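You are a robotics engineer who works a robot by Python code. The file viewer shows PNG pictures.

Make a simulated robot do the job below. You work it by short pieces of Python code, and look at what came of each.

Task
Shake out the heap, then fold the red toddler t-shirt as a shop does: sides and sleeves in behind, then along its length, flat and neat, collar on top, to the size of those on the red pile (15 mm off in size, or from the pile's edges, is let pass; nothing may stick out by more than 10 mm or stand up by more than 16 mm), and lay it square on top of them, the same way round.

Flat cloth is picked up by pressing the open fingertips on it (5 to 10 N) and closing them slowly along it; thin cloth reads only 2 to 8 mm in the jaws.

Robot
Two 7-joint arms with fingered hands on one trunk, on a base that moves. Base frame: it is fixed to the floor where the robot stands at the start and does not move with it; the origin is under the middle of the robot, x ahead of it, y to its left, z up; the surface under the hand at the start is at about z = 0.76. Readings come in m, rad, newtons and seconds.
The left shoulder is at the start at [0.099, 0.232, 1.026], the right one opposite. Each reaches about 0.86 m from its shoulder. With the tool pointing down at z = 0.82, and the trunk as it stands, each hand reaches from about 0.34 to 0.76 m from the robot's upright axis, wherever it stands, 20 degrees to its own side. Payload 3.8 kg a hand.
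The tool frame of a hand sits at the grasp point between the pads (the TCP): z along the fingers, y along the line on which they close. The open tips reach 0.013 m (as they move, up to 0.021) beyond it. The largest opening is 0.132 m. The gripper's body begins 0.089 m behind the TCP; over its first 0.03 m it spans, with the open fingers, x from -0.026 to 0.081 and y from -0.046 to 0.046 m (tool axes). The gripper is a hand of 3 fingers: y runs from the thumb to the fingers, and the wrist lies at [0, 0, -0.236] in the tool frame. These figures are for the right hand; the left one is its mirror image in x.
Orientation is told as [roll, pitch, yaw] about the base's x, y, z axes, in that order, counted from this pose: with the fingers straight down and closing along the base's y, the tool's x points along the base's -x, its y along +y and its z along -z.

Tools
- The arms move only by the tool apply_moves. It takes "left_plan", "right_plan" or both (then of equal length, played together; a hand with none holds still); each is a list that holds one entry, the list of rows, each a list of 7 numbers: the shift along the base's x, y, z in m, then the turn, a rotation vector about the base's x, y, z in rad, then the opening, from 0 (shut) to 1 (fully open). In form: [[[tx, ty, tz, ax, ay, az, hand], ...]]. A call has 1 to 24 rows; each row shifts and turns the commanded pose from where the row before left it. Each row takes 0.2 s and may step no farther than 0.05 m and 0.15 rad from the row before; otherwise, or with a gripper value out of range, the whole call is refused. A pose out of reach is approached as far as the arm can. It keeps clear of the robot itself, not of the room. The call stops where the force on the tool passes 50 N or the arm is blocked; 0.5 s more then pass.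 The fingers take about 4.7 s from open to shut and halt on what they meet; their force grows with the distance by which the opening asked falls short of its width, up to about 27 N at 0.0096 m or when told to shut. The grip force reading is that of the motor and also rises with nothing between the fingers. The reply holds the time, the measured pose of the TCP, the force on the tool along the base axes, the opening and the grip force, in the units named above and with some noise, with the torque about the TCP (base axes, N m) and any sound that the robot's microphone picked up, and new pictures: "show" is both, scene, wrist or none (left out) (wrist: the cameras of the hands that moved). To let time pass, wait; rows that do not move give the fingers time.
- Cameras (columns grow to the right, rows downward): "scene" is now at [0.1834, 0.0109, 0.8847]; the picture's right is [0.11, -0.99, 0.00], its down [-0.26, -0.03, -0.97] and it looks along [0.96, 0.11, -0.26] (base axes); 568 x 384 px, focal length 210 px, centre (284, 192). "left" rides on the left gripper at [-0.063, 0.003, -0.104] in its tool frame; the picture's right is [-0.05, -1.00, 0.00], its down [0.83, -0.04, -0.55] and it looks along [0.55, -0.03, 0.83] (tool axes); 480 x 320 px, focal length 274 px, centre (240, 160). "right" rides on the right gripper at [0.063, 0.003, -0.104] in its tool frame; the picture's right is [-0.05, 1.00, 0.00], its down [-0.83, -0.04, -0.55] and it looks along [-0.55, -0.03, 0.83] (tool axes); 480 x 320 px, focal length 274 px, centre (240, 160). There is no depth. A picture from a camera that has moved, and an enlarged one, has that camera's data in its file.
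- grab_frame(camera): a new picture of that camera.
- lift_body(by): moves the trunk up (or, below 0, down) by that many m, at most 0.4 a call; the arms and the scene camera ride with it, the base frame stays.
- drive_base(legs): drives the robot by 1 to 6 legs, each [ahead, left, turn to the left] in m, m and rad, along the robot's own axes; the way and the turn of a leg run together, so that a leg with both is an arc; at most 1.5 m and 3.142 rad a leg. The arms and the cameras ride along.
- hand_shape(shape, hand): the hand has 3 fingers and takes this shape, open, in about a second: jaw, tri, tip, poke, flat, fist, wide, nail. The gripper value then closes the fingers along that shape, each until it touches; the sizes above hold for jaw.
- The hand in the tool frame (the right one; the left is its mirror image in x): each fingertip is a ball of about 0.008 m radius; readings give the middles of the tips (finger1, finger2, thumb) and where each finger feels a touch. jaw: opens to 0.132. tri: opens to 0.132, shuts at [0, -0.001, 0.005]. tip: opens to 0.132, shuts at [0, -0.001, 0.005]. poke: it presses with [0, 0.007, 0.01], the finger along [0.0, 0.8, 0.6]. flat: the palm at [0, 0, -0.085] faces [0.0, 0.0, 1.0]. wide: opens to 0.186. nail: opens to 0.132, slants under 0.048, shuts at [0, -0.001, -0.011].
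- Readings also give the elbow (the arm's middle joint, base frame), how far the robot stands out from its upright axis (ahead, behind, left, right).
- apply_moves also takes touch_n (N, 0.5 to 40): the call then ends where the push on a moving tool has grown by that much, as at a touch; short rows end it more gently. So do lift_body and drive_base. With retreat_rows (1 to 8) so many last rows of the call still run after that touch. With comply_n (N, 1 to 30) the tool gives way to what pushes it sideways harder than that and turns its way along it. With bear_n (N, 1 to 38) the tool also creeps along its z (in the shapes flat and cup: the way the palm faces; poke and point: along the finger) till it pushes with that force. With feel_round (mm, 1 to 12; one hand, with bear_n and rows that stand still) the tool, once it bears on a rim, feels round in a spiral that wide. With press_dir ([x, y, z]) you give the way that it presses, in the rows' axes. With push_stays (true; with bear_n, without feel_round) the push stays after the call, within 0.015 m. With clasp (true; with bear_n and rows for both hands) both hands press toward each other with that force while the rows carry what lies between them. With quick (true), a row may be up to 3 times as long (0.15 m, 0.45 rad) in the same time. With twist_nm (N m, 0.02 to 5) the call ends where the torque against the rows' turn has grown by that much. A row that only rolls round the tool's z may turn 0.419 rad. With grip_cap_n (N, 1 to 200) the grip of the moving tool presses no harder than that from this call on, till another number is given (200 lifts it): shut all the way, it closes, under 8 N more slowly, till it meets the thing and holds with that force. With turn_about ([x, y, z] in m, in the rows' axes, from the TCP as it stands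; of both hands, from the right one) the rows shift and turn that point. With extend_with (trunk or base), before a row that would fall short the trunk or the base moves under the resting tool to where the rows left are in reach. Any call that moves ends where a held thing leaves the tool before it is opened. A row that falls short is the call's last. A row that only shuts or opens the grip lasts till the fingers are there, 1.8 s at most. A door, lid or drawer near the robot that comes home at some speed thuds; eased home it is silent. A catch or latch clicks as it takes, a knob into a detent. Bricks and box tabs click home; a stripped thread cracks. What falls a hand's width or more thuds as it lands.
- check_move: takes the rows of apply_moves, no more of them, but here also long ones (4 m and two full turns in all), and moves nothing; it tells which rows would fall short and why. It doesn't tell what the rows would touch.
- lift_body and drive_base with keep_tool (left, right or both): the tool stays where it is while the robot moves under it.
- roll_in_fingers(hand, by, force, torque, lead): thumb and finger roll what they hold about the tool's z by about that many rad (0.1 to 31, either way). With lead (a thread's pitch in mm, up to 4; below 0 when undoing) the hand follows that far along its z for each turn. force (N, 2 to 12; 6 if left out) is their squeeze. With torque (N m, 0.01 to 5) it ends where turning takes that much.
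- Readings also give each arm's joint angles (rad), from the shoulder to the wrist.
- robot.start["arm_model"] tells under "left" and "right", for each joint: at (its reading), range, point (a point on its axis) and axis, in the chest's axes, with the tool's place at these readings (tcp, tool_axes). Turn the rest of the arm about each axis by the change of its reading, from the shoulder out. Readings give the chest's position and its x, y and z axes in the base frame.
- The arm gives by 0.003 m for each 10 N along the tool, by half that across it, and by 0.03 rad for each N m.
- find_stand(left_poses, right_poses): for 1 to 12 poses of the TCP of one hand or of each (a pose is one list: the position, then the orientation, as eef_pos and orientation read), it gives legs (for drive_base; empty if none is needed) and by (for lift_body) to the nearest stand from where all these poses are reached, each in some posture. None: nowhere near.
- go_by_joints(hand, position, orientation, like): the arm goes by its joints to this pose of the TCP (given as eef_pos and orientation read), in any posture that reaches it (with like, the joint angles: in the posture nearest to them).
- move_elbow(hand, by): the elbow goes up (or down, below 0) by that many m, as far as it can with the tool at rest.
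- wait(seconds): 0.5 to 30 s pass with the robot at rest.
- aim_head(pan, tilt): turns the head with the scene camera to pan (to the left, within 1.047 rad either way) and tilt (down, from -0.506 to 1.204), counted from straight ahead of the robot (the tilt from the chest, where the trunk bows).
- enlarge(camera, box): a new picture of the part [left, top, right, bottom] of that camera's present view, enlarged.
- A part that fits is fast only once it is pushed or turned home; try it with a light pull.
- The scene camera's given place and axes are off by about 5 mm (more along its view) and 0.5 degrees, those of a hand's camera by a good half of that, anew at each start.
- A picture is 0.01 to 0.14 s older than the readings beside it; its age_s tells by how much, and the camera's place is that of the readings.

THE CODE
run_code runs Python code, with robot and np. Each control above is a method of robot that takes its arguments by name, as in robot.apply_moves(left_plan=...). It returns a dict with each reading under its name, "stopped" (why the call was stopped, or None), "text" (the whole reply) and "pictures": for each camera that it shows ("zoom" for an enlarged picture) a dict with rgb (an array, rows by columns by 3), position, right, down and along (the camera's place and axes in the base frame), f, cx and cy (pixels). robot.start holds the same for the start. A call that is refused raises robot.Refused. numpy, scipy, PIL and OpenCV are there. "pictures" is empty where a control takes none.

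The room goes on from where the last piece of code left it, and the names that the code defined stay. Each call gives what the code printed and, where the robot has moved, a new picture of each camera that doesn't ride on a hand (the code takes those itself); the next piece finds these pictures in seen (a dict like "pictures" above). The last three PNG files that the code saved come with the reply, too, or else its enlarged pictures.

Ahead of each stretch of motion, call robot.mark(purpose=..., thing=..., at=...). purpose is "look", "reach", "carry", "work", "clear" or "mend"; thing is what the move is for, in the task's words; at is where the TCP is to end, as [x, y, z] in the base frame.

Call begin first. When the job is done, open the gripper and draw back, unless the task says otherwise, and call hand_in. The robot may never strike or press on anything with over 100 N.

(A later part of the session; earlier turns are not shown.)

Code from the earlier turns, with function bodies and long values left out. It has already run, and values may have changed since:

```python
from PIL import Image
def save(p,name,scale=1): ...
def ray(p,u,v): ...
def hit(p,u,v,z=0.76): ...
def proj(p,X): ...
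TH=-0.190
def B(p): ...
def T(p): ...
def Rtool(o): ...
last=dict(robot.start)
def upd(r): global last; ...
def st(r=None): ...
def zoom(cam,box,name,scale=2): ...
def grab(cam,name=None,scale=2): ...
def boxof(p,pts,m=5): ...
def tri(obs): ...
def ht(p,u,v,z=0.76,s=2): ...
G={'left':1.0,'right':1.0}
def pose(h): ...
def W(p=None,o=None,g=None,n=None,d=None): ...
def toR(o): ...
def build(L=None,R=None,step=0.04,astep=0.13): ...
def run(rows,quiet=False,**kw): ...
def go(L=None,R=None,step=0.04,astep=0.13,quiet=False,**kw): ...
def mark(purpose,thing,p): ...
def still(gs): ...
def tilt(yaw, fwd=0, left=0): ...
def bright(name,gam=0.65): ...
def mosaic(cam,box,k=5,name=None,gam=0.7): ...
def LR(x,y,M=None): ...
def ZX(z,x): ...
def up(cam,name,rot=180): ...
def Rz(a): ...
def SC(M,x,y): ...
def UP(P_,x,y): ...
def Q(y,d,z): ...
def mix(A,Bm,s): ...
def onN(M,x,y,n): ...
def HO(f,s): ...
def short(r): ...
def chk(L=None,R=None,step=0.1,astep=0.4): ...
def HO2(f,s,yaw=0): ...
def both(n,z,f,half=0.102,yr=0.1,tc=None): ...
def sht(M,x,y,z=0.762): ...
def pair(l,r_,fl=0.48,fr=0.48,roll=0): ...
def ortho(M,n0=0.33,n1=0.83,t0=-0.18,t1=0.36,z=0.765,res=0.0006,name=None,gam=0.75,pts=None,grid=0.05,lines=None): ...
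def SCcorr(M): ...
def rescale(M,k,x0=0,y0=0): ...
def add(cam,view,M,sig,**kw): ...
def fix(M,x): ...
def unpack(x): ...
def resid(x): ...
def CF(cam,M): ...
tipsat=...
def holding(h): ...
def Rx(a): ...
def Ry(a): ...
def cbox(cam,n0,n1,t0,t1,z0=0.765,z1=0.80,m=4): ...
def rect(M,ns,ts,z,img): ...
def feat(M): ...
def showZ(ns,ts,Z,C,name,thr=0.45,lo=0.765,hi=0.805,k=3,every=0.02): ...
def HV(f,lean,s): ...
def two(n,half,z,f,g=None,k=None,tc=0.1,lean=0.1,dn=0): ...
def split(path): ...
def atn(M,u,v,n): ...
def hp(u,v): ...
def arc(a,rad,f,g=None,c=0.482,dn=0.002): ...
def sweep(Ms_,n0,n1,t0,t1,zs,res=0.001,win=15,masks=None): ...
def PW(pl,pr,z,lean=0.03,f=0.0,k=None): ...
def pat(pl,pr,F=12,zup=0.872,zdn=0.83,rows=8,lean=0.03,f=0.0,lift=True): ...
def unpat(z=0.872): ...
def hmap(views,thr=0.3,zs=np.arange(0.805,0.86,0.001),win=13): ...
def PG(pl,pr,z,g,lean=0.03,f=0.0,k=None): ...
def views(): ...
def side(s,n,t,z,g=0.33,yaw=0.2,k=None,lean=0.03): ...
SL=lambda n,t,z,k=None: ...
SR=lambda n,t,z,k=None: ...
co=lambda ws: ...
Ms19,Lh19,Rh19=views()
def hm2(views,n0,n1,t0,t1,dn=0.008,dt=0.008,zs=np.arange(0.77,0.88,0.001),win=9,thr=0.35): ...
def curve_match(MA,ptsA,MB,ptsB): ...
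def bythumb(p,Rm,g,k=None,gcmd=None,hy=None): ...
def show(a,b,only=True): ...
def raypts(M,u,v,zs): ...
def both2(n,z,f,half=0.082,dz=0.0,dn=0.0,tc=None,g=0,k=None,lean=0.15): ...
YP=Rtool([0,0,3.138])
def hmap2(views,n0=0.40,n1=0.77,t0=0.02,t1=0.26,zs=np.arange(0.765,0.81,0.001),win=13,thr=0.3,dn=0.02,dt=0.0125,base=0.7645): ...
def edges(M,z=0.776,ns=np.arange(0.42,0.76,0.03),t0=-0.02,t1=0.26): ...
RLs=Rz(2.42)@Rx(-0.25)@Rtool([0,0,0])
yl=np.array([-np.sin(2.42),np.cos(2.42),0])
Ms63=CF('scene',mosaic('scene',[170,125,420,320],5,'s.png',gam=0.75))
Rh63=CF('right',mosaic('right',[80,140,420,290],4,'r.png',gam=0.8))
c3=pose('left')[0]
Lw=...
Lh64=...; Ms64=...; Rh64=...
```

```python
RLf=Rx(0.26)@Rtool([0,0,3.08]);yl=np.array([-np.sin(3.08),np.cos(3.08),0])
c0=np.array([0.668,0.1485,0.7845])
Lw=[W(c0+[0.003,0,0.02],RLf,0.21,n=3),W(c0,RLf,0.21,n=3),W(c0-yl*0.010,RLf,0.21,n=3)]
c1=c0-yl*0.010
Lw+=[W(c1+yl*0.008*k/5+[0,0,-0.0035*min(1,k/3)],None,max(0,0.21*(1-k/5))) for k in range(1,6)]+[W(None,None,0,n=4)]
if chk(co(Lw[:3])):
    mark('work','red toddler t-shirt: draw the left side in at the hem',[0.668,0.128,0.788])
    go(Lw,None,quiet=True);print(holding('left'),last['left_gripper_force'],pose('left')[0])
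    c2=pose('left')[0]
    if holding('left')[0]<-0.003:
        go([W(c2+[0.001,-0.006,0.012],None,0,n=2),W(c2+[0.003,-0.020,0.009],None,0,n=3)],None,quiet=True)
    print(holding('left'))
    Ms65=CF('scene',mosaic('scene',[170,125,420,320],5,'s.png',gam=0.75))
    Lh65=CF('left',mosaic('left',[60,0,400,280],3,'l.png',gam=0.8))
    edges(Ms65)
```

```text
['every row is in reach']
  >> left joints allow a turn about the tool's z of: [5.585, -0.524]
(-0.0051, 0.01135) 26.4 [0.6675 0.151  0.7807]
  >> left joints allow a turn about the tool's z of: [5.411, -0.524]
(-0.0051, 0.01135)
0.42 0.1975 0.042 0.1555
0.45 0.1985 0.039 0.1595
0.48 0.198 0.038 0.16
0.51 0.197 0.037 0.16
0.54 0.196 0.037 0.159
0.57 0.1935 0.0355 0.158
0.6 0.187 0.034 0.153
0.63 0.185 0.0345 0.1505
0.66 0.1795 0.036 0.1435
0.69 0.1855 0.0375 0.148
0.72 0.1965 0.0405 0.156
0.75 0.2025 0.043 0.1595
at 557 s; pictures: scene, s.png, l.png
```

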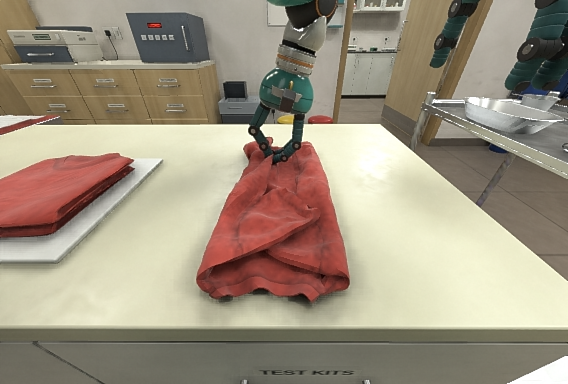

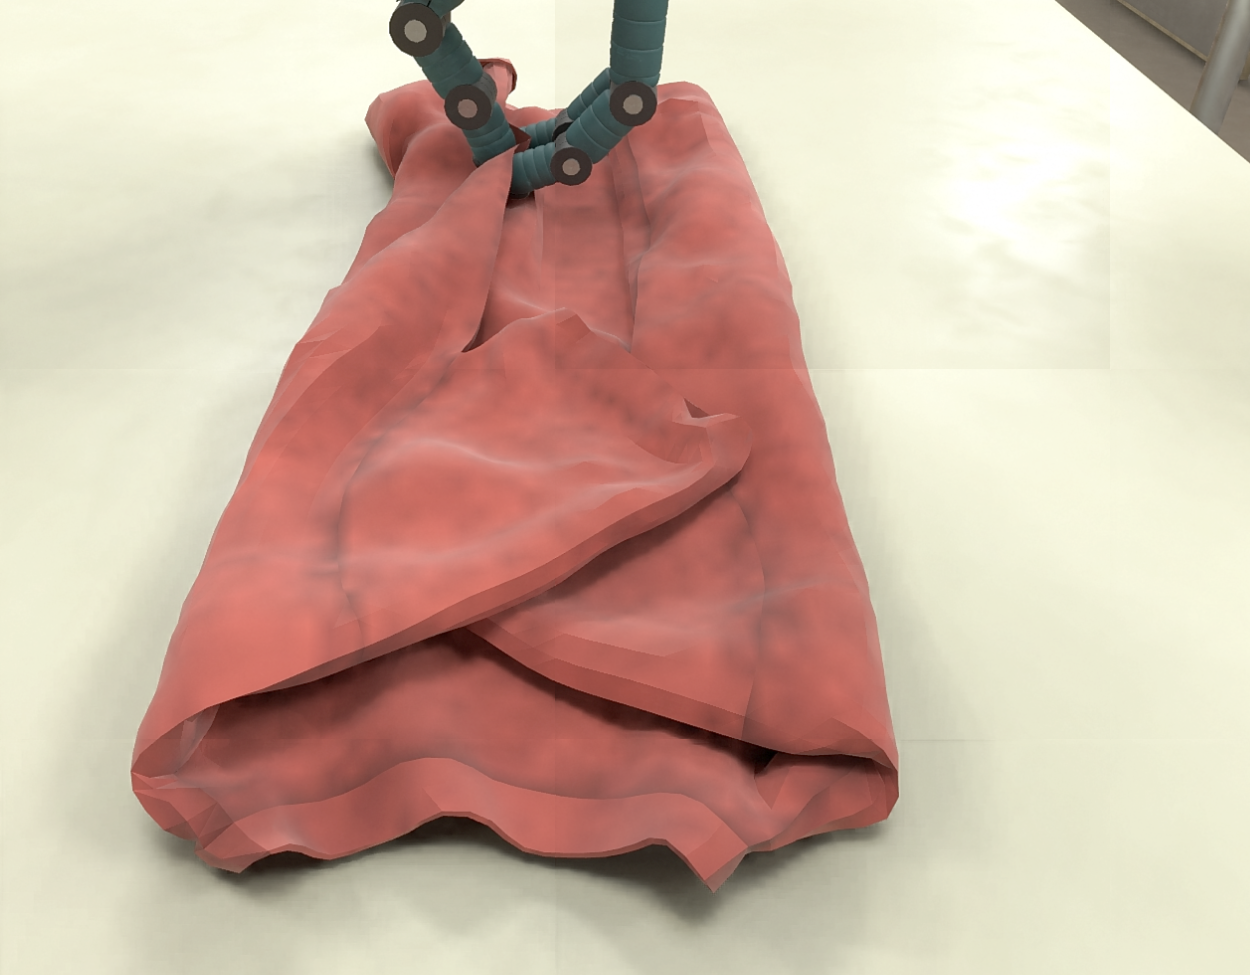

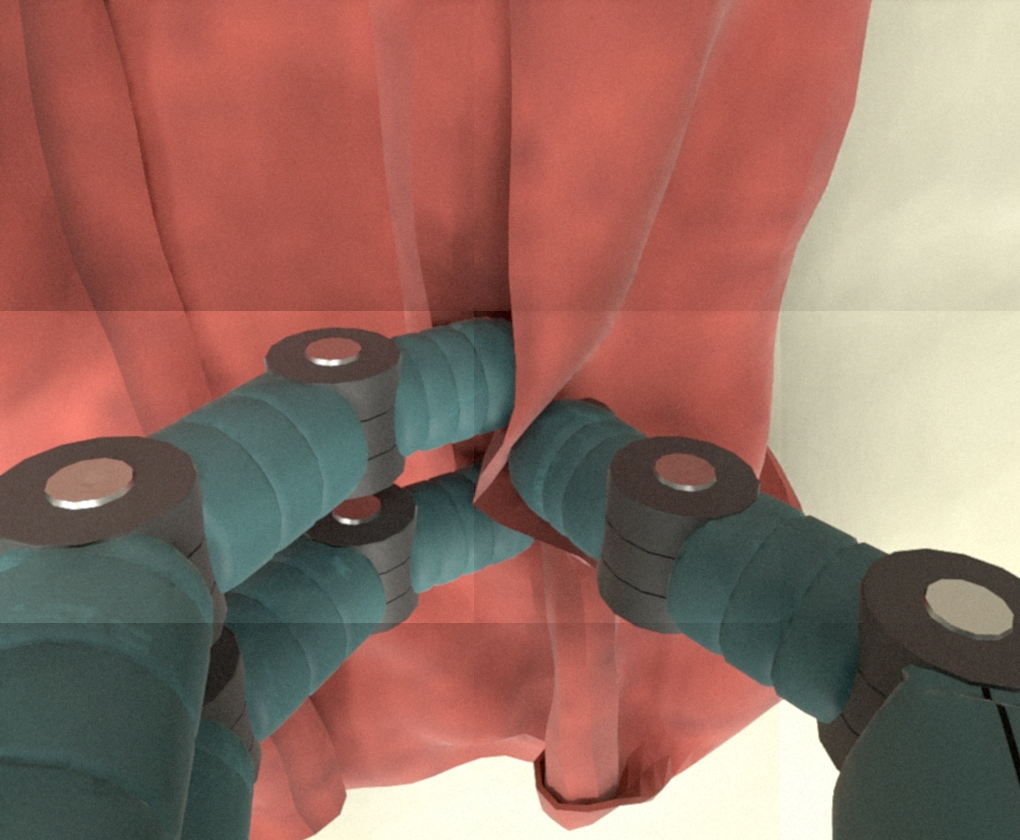

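```python
c3=pose('left')[0]
Lw=[W(c3+[0,0.007,-0.004],None,0,n=2),W(c3+yl*0.012+[0,0.007,-0.002],Rx(0.15)@Rtool([0,0,3.08]),0.17,n=4),W(c3+yl*0.024+[0,0.007,0.004],Rx(0.0)@Rtool([0,0,3.08]),0.17,n=3),W(c3+yl*0.018+[0.003,0.007,0.05],None,0.25,n=2)]
mark('clear','red toddler t-shirt: let the left flap go',Lw[-1]['p'])
go(Lw,None,quiet=True)
Lw=[W([0.70,0.16,0.865],Rtool([0,0,2.3]),0.34),W([0.715,0.185,0.87],HV(-0.05,0.12,-1),0.34)]
Rw=[W([0.66,-0.04,0.92],None,0.34),W([0.715,0.045,0.87],HV(-0.05,0.12,1),0.34)]
if chk(co(Lw+[W([0.74,0.17,0.778],HV(-0.08,0.1,-1))]),co(Rw+[W([0.742,0.062,0.778],HV(-0.08,0.1,1))]),step=0.05):
    mark('reach','red toddler t-shirt: both hem corners',[0.74,0.062,0.78])
    go(Lw,Rw,step=0.03)
    Ms66=CF('scene',mosaic('scene',[170,125,420,320],5,'s.png',gam=0.75))
    Lh66=CF('left',mosaic('left',[0,0,400,260],3,'l.png',gam=0.8));Rh66=CF('right',mosaic('right',[80,0,480,260],3,'r.png',gam=0.8))
    edges(Ms66)
```

```text
>> left joints allow a turn about the tool's z of: [5.411, -0.524]
['every row is in reach']
  >> left joints allow a turn about the tool's z of: [3.665, -2.618] | right joints allow a turn about the tool's z of: [5.236, -0.524]
left T [0.7151 0.1851 0.8693] rpyT [0.053 0.117 1.574] F [ 0.1 -0.5  0.7] w 0.0443 gf 0.0 q [ 1.99  0.68 -1.62  1.04 -1.18  1.33  0.72]
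right T [0.7158 0.0446 0.8702] rpyT [ 0.049 -0.122  1.569] F [0.9 0.8 0. ] w 0.0443 gf 0.0 q [ 1.79  0.6  -1.14  1.01  1.56 -1.56 -2.36]
stopped None t 562.4
0.42 0.1975 0.042 0.1555
0.45 0.1985 0.0385 0.16
0.48 0.199 0.038 0.161
0.51 0.198 0.038 0.16
0.54 0.1995 0.0365 0.163
0.57 0.197 0.0345 0.1625
0.6 0.1935 0.0325 0.161
0.63 0.189 0.032 0.157
0.66 0.1845 0.0335 0.151
0.69 0.1845 0.0345 0.15
0.72 0.192 0.037 0.155
0.75 0.197 0.0395 0.1575
at 562 s; pictures: scene, s.png, l.png, r.png
```

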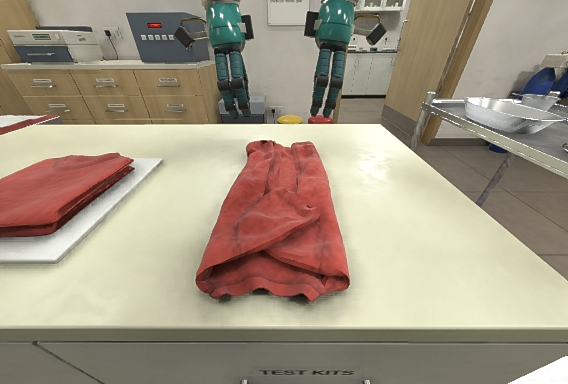

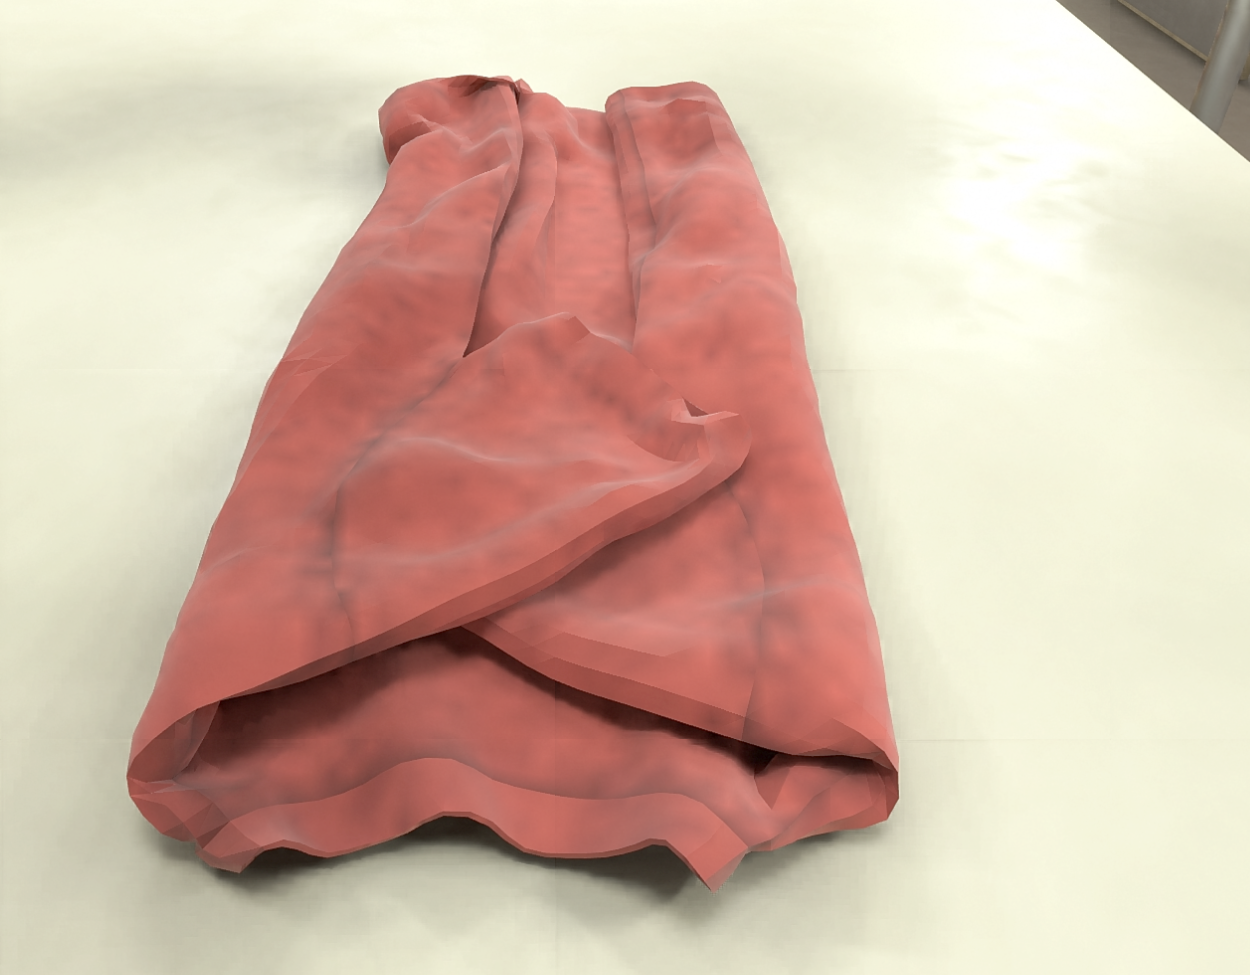

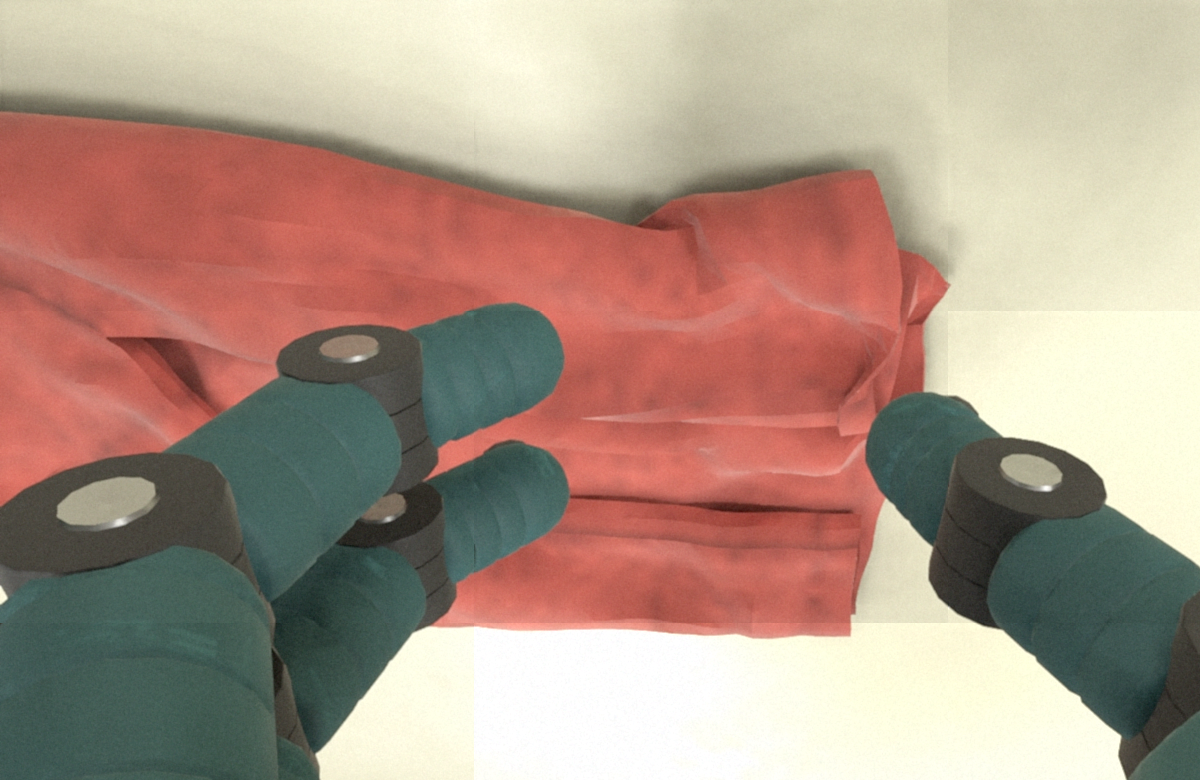

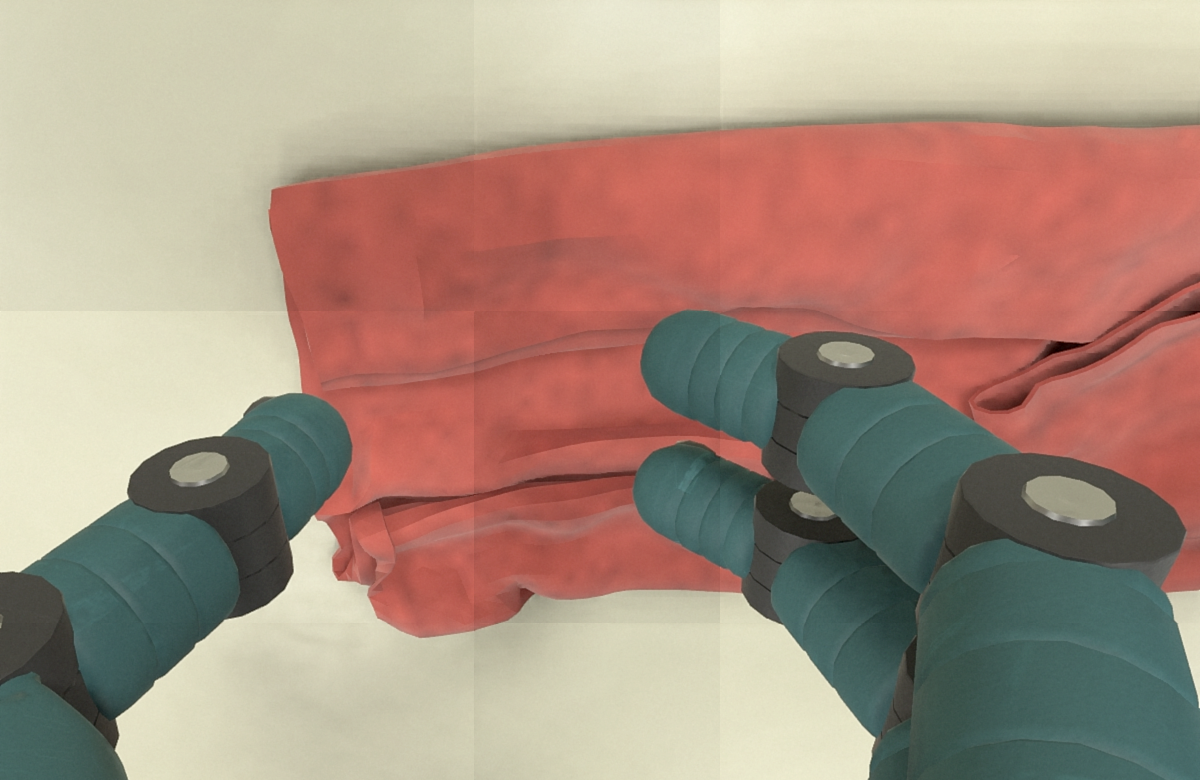

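```python
H_,C_=hmap2([Ms66,Lh66,Rh66],n0=0.55,n1=0.77,t0=0.02,t1=0.21,dn=0.015)
H_,C_=hmap2([Ms66,Rh64],n0=0.40,n1=0.58,t0=0.02,t1=0.21,dn=0.015)
a=ortho(Lh66,0.56,0.79,0.10,0.22,0.778,0.0003,grid=0.02);b=ortho(Rh66,0.56,0.79,0.0,0.12,0.778,0.0003,grid=0.02)
Image.fromarray(np.hstack([a,b])).save('o1.png')
print('R corner',tri([(Rh66,272,189),(Lh66,850,636)]),'R flap corner',tri([(Rh66,320,388),(Lh66,858,514)]))
print('L corner',tri([(Lh66,872,171),(Ms66,380,105)]),'L knob',tri([(Lh66,949,286),(Rh66,335,578)]))
print('neck',T(hit(Ms66,238,871,0.769)),T(hit(Ms66,714,890,0.769)),'shoulders',T(hit(Ms66,165,835,0.77)),T(hit(Ms66,887,819,0.77)))
```

```text
200  187  175  162  150  137  125  112  100   87   75   62   50   37   25
0.755     .    .    .    .    .    .    .    .   11    .   21   23    .    .    .
0.740     .    .   27    .   45   34   37   37   13   22   19   37   21    .    .
0.725     .    .   27    .    .    .   37   37   13   12   21   24   23    .    .
0.710     .    .   20   20   41    .    .   37   12   12    .    .   24    .    .
0.695     .    .   18   20    .    .    .   35   42   10    .   13   24    .    .
0.680     .    .   44   18    .    .   16    .   10   10   15   15   25    .    .
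0.665     .    .   19   15   14    .   20    .   10   11   16    .   29   21    .
0.650     .    7   19   18    .    .    .    .    .    .   12    .   43    .    .
0.635     .    .    .   22    .    .    .    .    .    .   12   27   41    .    .
0.620     .    .    .    .   13    .    .    .    .    1   12   42   22   21    .
0.605     .    .   26    .   12    .    .    .    .    .   28   42   21   21    .
0.590     .    .    .    .    .    .    .    .   17   18   19   46   23   23    .
0.575     .    .   32   46   17   17    .    .   13   18   18    .   24    .    .
0.560     .    .   19   19   17   17    .   33    4   27   19   24    .    .    .
        200  187  175  162  150  137  125  112  100   87   75   62   50   37   25
0.565     .    .    .    .   18   18   18    9   36   36   19   25   26   25    .
0.550     .    .    .   16   17   17   19    9   10   10   20   24   24    .    .
0.535     .    .    .    .   16   17   19   18    9   10    .   38   23   12    .
0.520     1    .    .   18   16   16   16   16   10   10   33    .    .    .    .
0.505     .   24   20   19   24   30    .    .    .    .    .   18   21    .    .
0.490     .   24   23   25   26   28   23    .   35   19   16   12   13    .    .
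0.475     .   24   23   23   23   22   22   15   18   18   13   13   15    9    .
0.460     .   23   23   23   23   28   19   18   16   18   14   14   14    .    .
0.445     .    .   30   29   29   18   21   20   18   19   24   24   24    .    .
0.430     .    .   31   31   31   13   41   43   17    .   24   26   23    .    .
0.415     .    .   19    7    7   11    5    4   17    .    .    .   21    .    .
R corner (array([0.7598, 0.0371, 0.7786]), array([0.0006, 0.0006])) R flap corner (array([0.7564, 0.092 , 0.7769]), array([0.0016, 0.0016]))
L corner (array([0.7416, 0.1963, 0.7806]), array([0.0004, 0.0004])) L knob (array([0.7659, 0.1683, 0.7755]), array([0.0004, 0.0004]))
neck [0.3987 0.1717 0.769 ] [0.3954 0.0809 0.769 ] shoulders [0.4053 0.1876 0.77  ] [0.4089 0.0453 0.77  ]
at 562 s; pictures: o1.png
```

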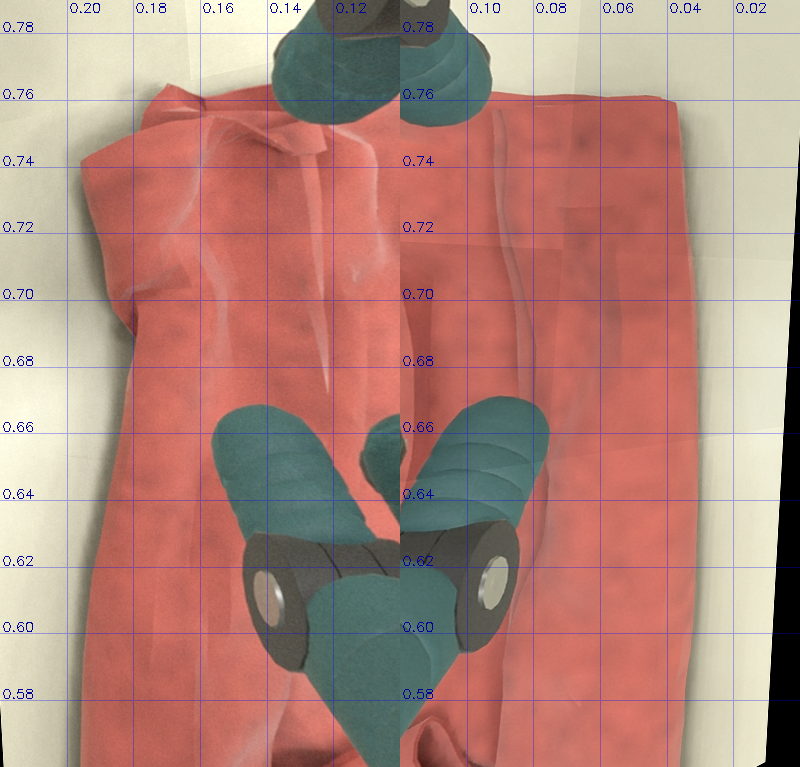

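```python
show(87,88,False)
hL=np.array([0.750,0.161]);hR=np.array([0.750,0.063])
oLh=HV(-0.08,0.12,-1);oRh=HV(-0.08,0.12,1)
Lw=[W([hL[0]-0.004,hL[1]+0.004,0.82],oLh,0.27,n=4),W([*hL,0.795],oLh,0.27,n=2),W([*hL,0.784],n=2)];Rw=[W([hR[0]-0.004,hR[1]-0.004,0.82],oRh,0.27,n=4),W([*hR,0.795],oRh,0.27,n=2),W([*hR,0.784],n=2)]
hfh=0.0512;tch=0.1158
fold=[two(0.735,0.0495,0.80,-0.1,0,tc=0.1125,lean=0.12),two(0.718,0.050,0.84,-0.05,0,tc=0.113,lean=0.12),two(0.685,0.0505,0.875,0.05,0,tc=0.1135,lean=0.12),two(0.62,hfh,0.905,0.12,0,tc=0.1145,lean=0.12),two(0.54,hfh,0.895,0.2,0,tc=0.115,lean=0.12),two(0.47,hfh,0.855,0.25,0,tc=tch,lean=0.12),two(0.432,hfh,0.822,0.33,0,tc=tch,lean=0.12),two(0.429,hfh,0.80,0.36,0,tc=tch,lean=0.12)]
Lf,Rf=split(fold)
if chk(co(Lw+Lf),co(Rw+Rf),step=0.05):
    go(Lw,Rw,quiet=True)
    up('left','l0.png',0);up('right','r0.png',0)
    mark('work','red toddler t-shirt: pinch both hem corners',[0.742,0.063,0.777])
    rows=still([0.27]*5)+[[float(x) for x in B([-0.002,0,0])]+[0.,0,0,g] for g in(0.2,0.13,0.06,0.0)]+still([0.0,0.0,0.0])
    r=run({'left':rows,'right':rows},bear_n=7)
    print(holding('left'),holding('right'))
    up('left','l.png',0);up('right','r.png',0)
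```

```text
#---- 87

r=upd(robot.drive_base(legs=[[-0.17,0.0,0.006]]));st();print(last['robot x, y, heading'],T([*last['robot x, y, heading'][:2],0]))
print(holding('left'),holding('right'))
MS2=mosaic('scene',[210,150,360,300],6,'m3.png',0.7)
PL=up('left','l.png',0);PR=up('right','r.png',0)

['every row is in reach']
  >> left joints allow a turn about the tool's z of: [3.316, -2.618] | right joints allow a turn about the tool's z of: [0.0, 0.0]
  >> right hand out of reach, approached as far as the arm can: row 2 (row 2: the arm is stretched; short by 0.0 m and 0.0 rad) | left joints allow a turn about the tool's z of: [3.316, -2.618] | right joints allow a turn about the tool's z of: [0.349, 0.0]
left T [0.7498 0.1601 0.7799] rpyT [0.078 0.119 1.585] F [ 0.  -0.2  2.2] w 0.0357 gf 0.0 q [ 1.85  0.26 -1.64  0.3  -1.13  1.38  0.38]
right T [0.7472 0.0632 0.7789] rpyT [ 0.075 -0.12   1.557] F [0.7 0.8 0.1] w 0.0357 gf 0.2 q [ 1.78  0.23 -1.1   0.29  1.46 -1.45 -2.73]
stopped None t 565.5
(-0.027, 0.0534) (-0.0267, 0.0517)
at 565 s; pictures: scene, r0.png, l.png, r.png
```

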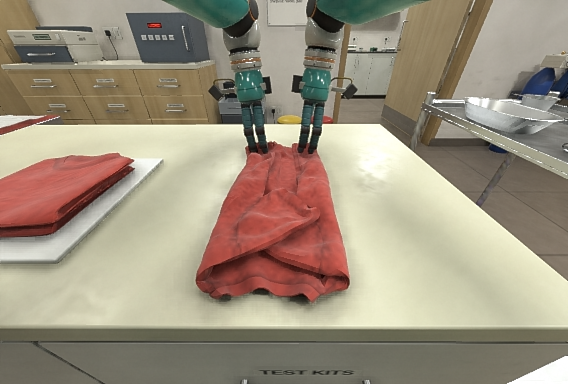

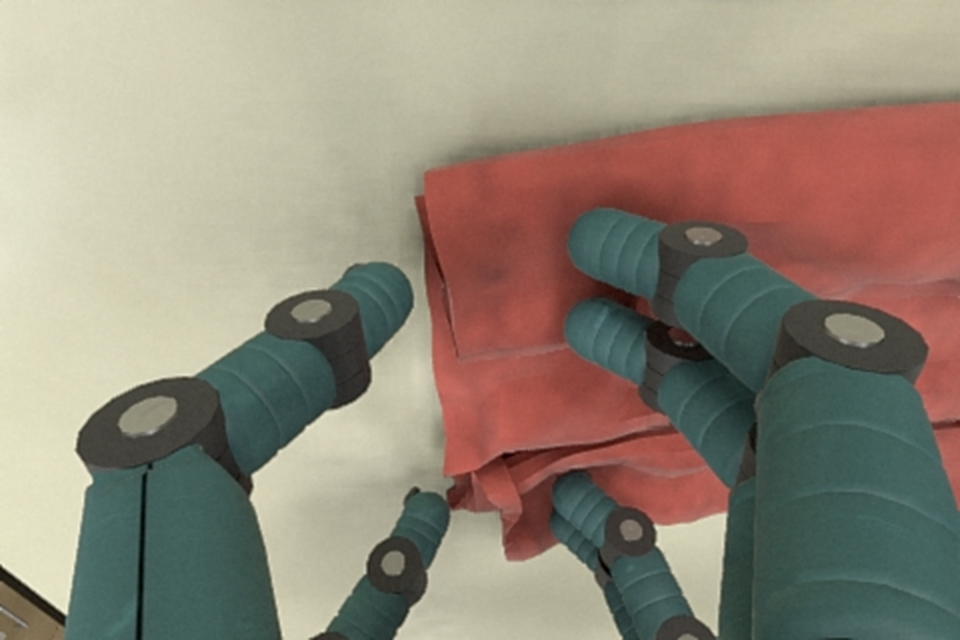

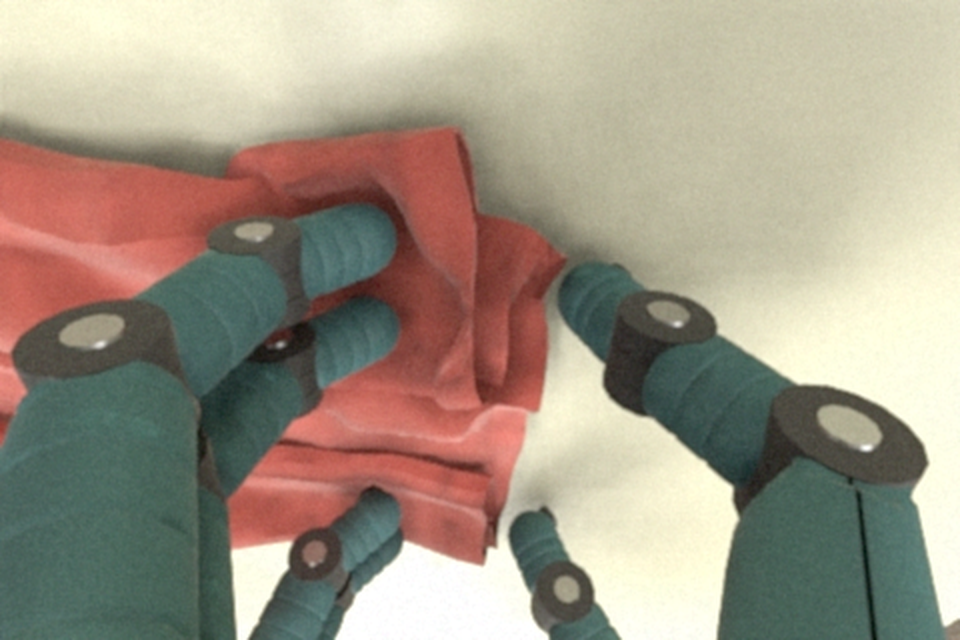

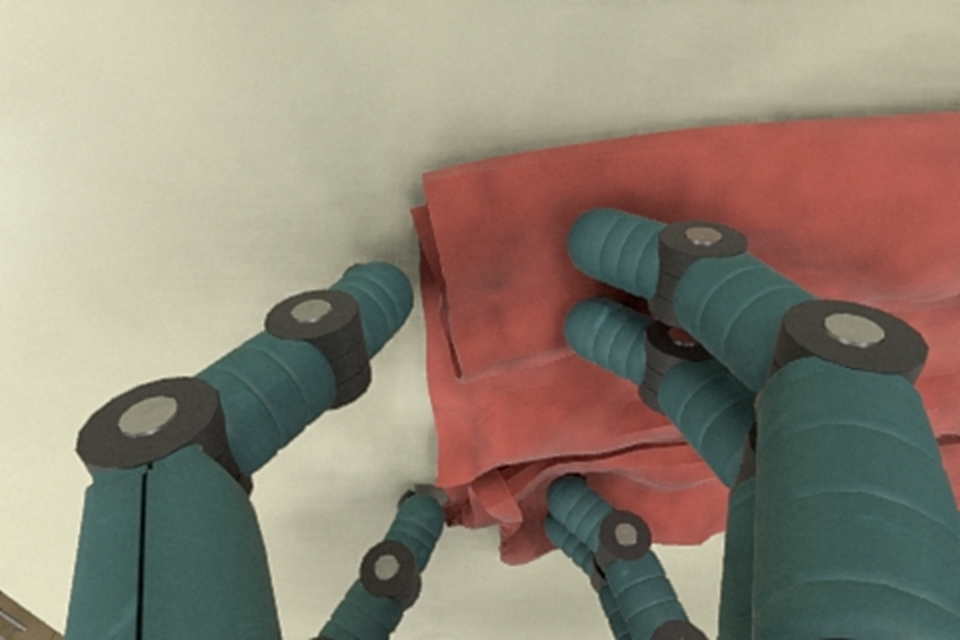

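```python
G['left']=G['right']=0.27
go(None,[W([0.749,0.063,0.780],HV(-0.025,0.15,1),0.27,n=2)],quiet=True)
if chk(None,[W([0.749,0.063,0.773])]):
    rows=still([0.27]*4)+[[float(x) for x in B([-0.002,0,0])]+[0.,0,0,g] for g in(0.2,0.13,0.06,0.0)]+still([0.0,0.0,0.0])
    r=run({'left':rows,'right':rows},bear_n=7)
    print(holding('left'),holding('right'))
    up('left','l.png',0);up('right','r.png',0)
```

```text
>> right joints allow a turn about the tool's z of: [5.585, -0.349]
['every row is in reach']
  >> left joints allow a turn about the tool's z of: [3.491, -2.443] | right joints allow a turn about the tool's z of: [5.585, -0.349]
left T [0.7408 0.1599 0.7781] rpyT [0.077 0.119 1.585] F [0.2 0.  8. ] w 0.0097 gf 26.9 q [ 1.85  0.36 -1.65  0.52 -1.15  1.32  0.49]
right T [0.7401 0.0652 0.778 ] rpyT [ 0.024 -0.152  1.574] F [-0.2  0.8  7.6] w 0.0 gf 24.3 q [ 1.69  0.39 -1.09  0.67  1.43 -1.42 -2.55]
stopped None t 569.0
(-0.0051, 0.0131) (-0.0085, 0.01845)
at 569 s; pictures: scene, l.png, r.png
```

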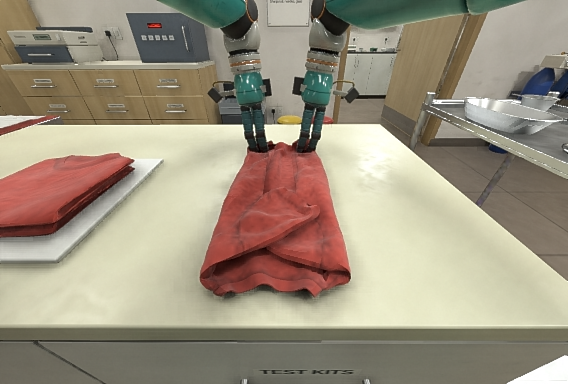

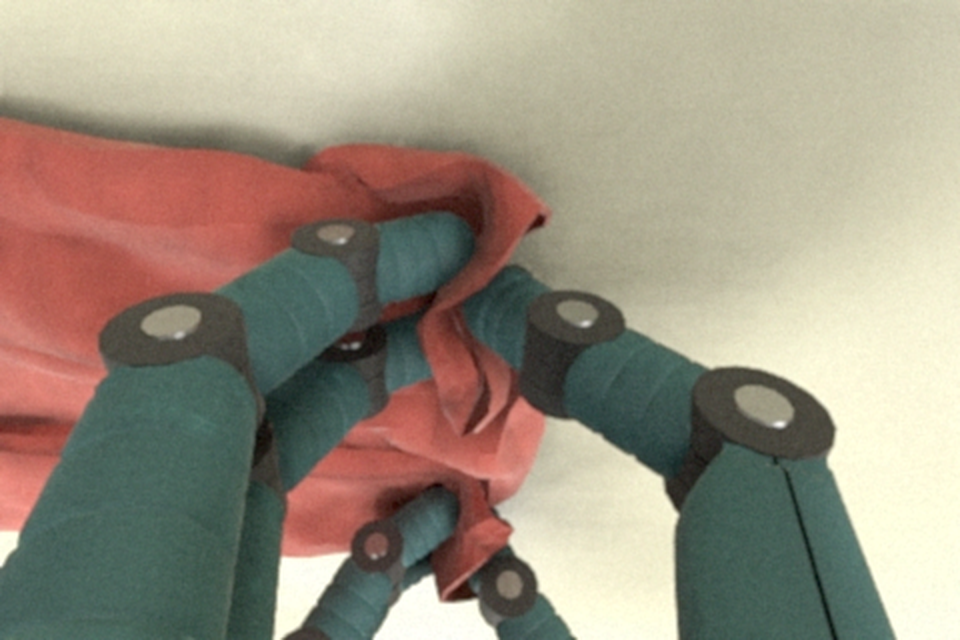

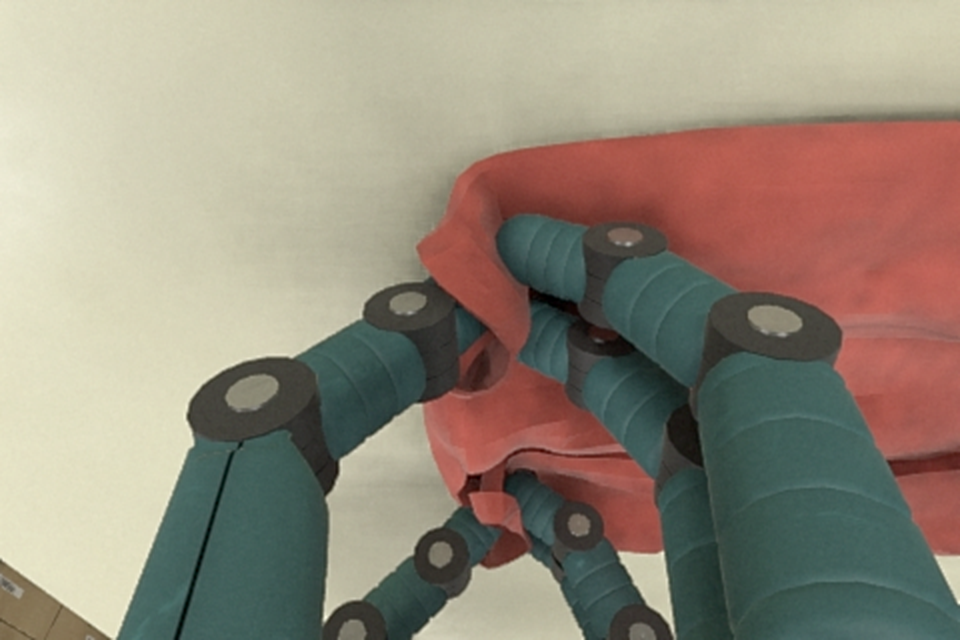

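```python
go([W(d=[0,0,0.002],n=2)],[W(d=[0,0,0.002],n=2)],quiet=True)
r=run({'left':still([0.0]),'right':still([0.0])},quiet=True);print(holding('left'),holding('right'),last['right_gripper_force'])
fold=[two(0.735,0.0485,0.80,-0.06,0,tc=0.1125,lean=0.13,k=2),two(0.718,0.0495,0.84,-0.03,0,tc=0.1125,lean=0.12),two(0.685,0.0505,0.873,0.05,0,tc=0.1125,lean=0.12)]
Lw,Rw=split(fold)
if chk(co(Lw),co(Rw),step=0.05):
    mark('work','red toddler t-shirt: fold the hem over to the collar',[0.435,0.063,0.80])
    go(Lw,Rw,step=0.02);print(holding('left'),holding('right'))
    Ms67=CF('scene',mosaic('scene',[170,70,420,320],4,'s.png',gam=0.75))
    up('left','l.png',0);up('right','r.png',0)
    edges(Ms67,ns=np.arange(0.42,0.63,0.03))
```

```text
>> left joints allow a turn about the tool's z of: [3.491, -2.443] | right joints allow a turn about the tool's z of: [5.585, -0.349]
  >> left joints allow a turn about the tool's z of: [3.491, -2.443] | right joints allow a turn about the tool's z of: [5.585, -0.349]
(-0.0051, 0.0131) (-0.0052, 0.0137) 26.7
['every row is in reach']
  >> left joints allow a turn about the tool's z of: [3.84, -2.443] | right joints allow a turn about the tool's z of: [5.411, -0.873]
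left T [0.6847 0.1627 0.8704] rpyT [-0.044  0.117  1.565] F [ 0.4 -0.2  0.4] w 0.0063 gf 11.9 q [ 2.05  0.76 -1.69  1.35 -1.27  1.18  0.95]
right T [0.685  0.0614 0.8709] rpyT [-0.051 -0.119  1.571] F [ 0.9  0.9 -0.1] w 0.0 gf 26.8 q [ 1.69  0.65 -1.04  1.33  1.4  -1.57 -2.14]
stopped None t 572.6
(-0.0069, 0.01575) (-0.0052, 0.013399999999999999)
0.42 0.1945 0.0405 0.154
0.45 0.1965 0.037 0.1595
0.48 0.197 0.0365 0.1605
0.51 0.1975 0.0365 0.161
0.54 0.1995 0.035 0.1645
0.57 0.1985 0.0335 0.165
0.6 0.1975 0.031 0.1665
0.63 0.196 0.029 0.167
at 573 s; pictures: scene, s.png, l.png, r.png
```

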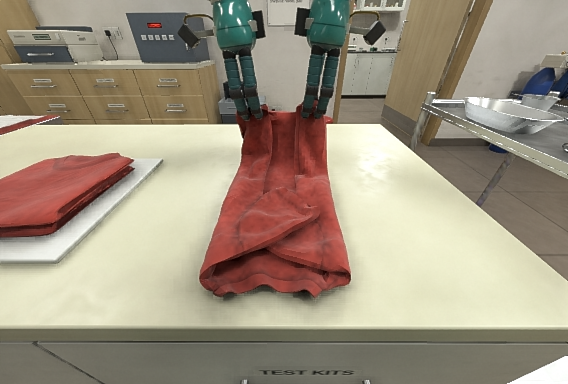

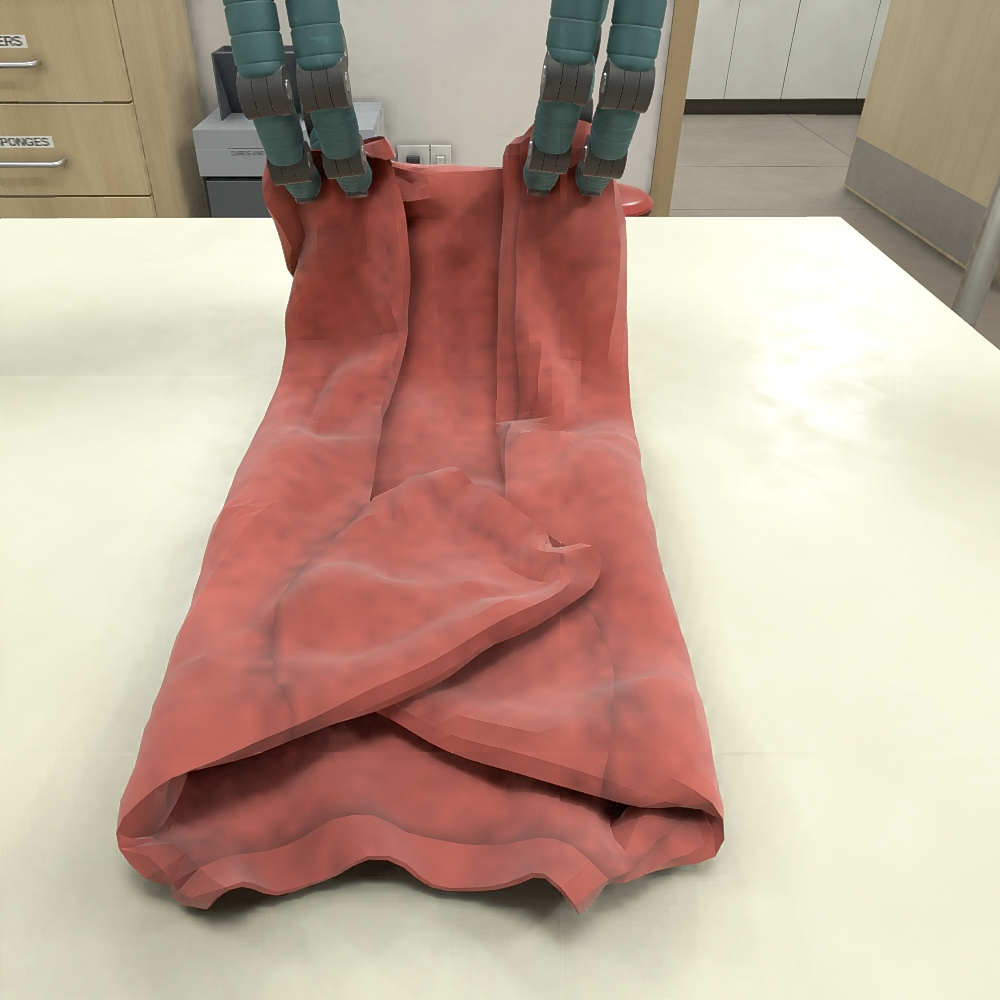

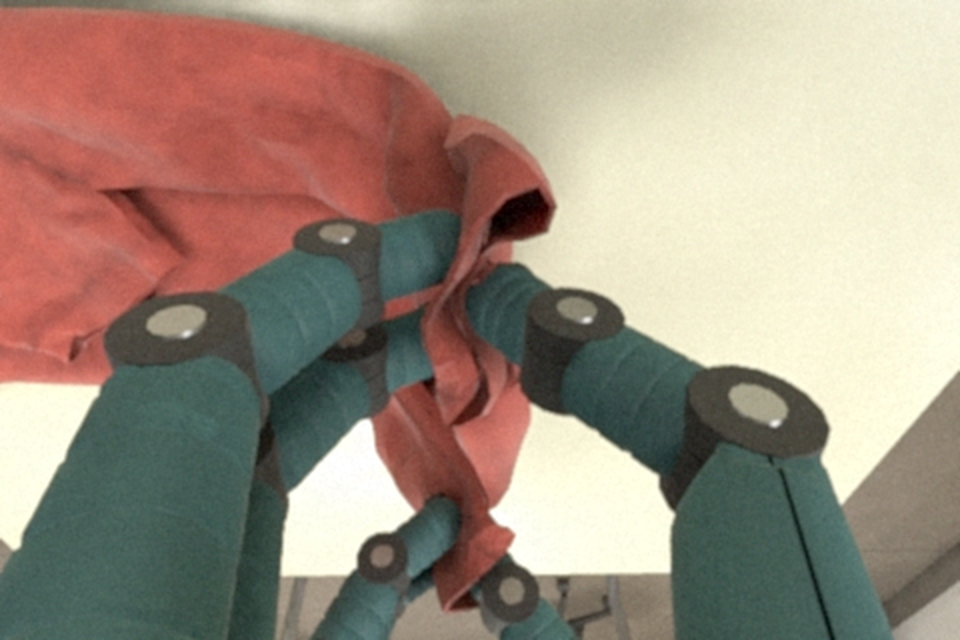

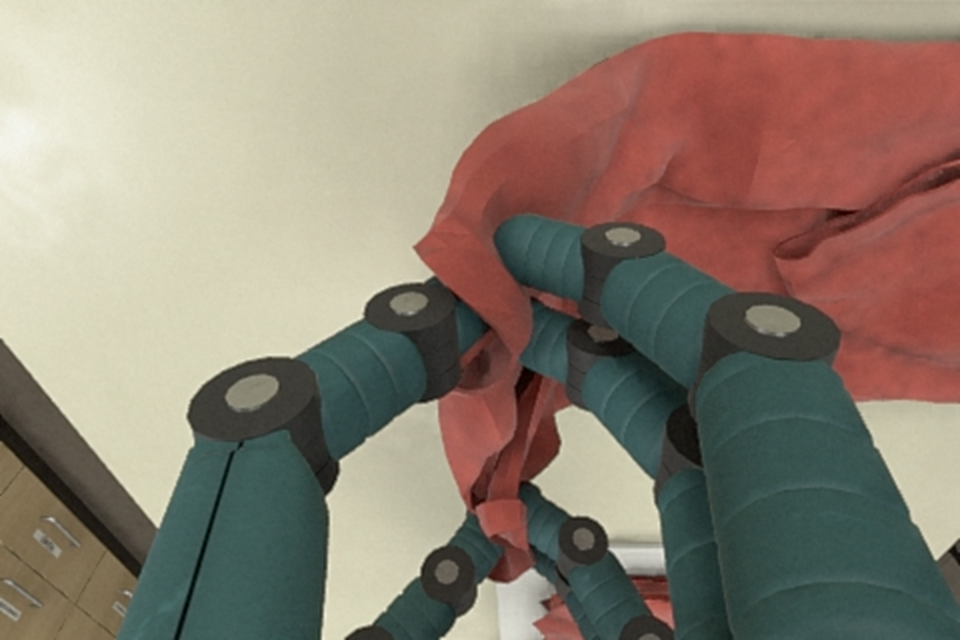

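```python
r=run({'left':still([0.0])},quiet=True);print(holding('left'),last['left_gripper_force'])
x,y,hd=last['robot x, y, heading'];print(T([x,y,0]),hd)
r=upd(robot.drive_base(legs=[[-0.15,0.002,float(TH-hd)]]));st();print(T([*last['robot x, y, heading'][:2],0]),last['robot x, y, heading'][2])
print(holding('left'),holding('right'))
Ms68=CF('scene',mosaic('scene',[200,70,380,250],6,'s.png',gam=0.75))
up('left','l.png',0);up('right','r.png',0)
edges(Ms68,ns=np.arange(0.42,0.55,0.03))
```

```text
>> left joints allow a turn about the tool's z of: [3.84, -2.443]
(-0.0069, 0.01575) 12.4
[0.0984 0.1046 0.    ] -0.189
left T [0.5359 0.1614 0.8713] rpyT [-0.052  0.117  1.558] F [ 0.5 -0.2  0.7] w 0.0063 gf 12.4 q [ 2.05  0.76 -1.69  1.36 -1.27  1.17  0.95]
right T [0.5359 0.0606 0.8714] rpyT [-0.051 -0.119  1.566] F [ 0.6  1.  -0.2] w 0.0 gf 26.7 q [ 1.69  0.65 -1.04  1.32  1.4  -1.57 -2.14]
stopped None t 574.9
[-0.046   0.1075  0.    ] -0.197
(-0.0069, 0.01575) (-0.0052, 0.013399999999999999)
0.42 0.1945 0.041 0.1535
0.45 0.197 0.0375 0.1595
0.48 0.1975 0.0365 0.161
0.51 0.1975 0.036 0.1615
0.54 0.2 0.0355 0.1645
at 575 s; pictures: scene, s.png, l.png, r.png
```

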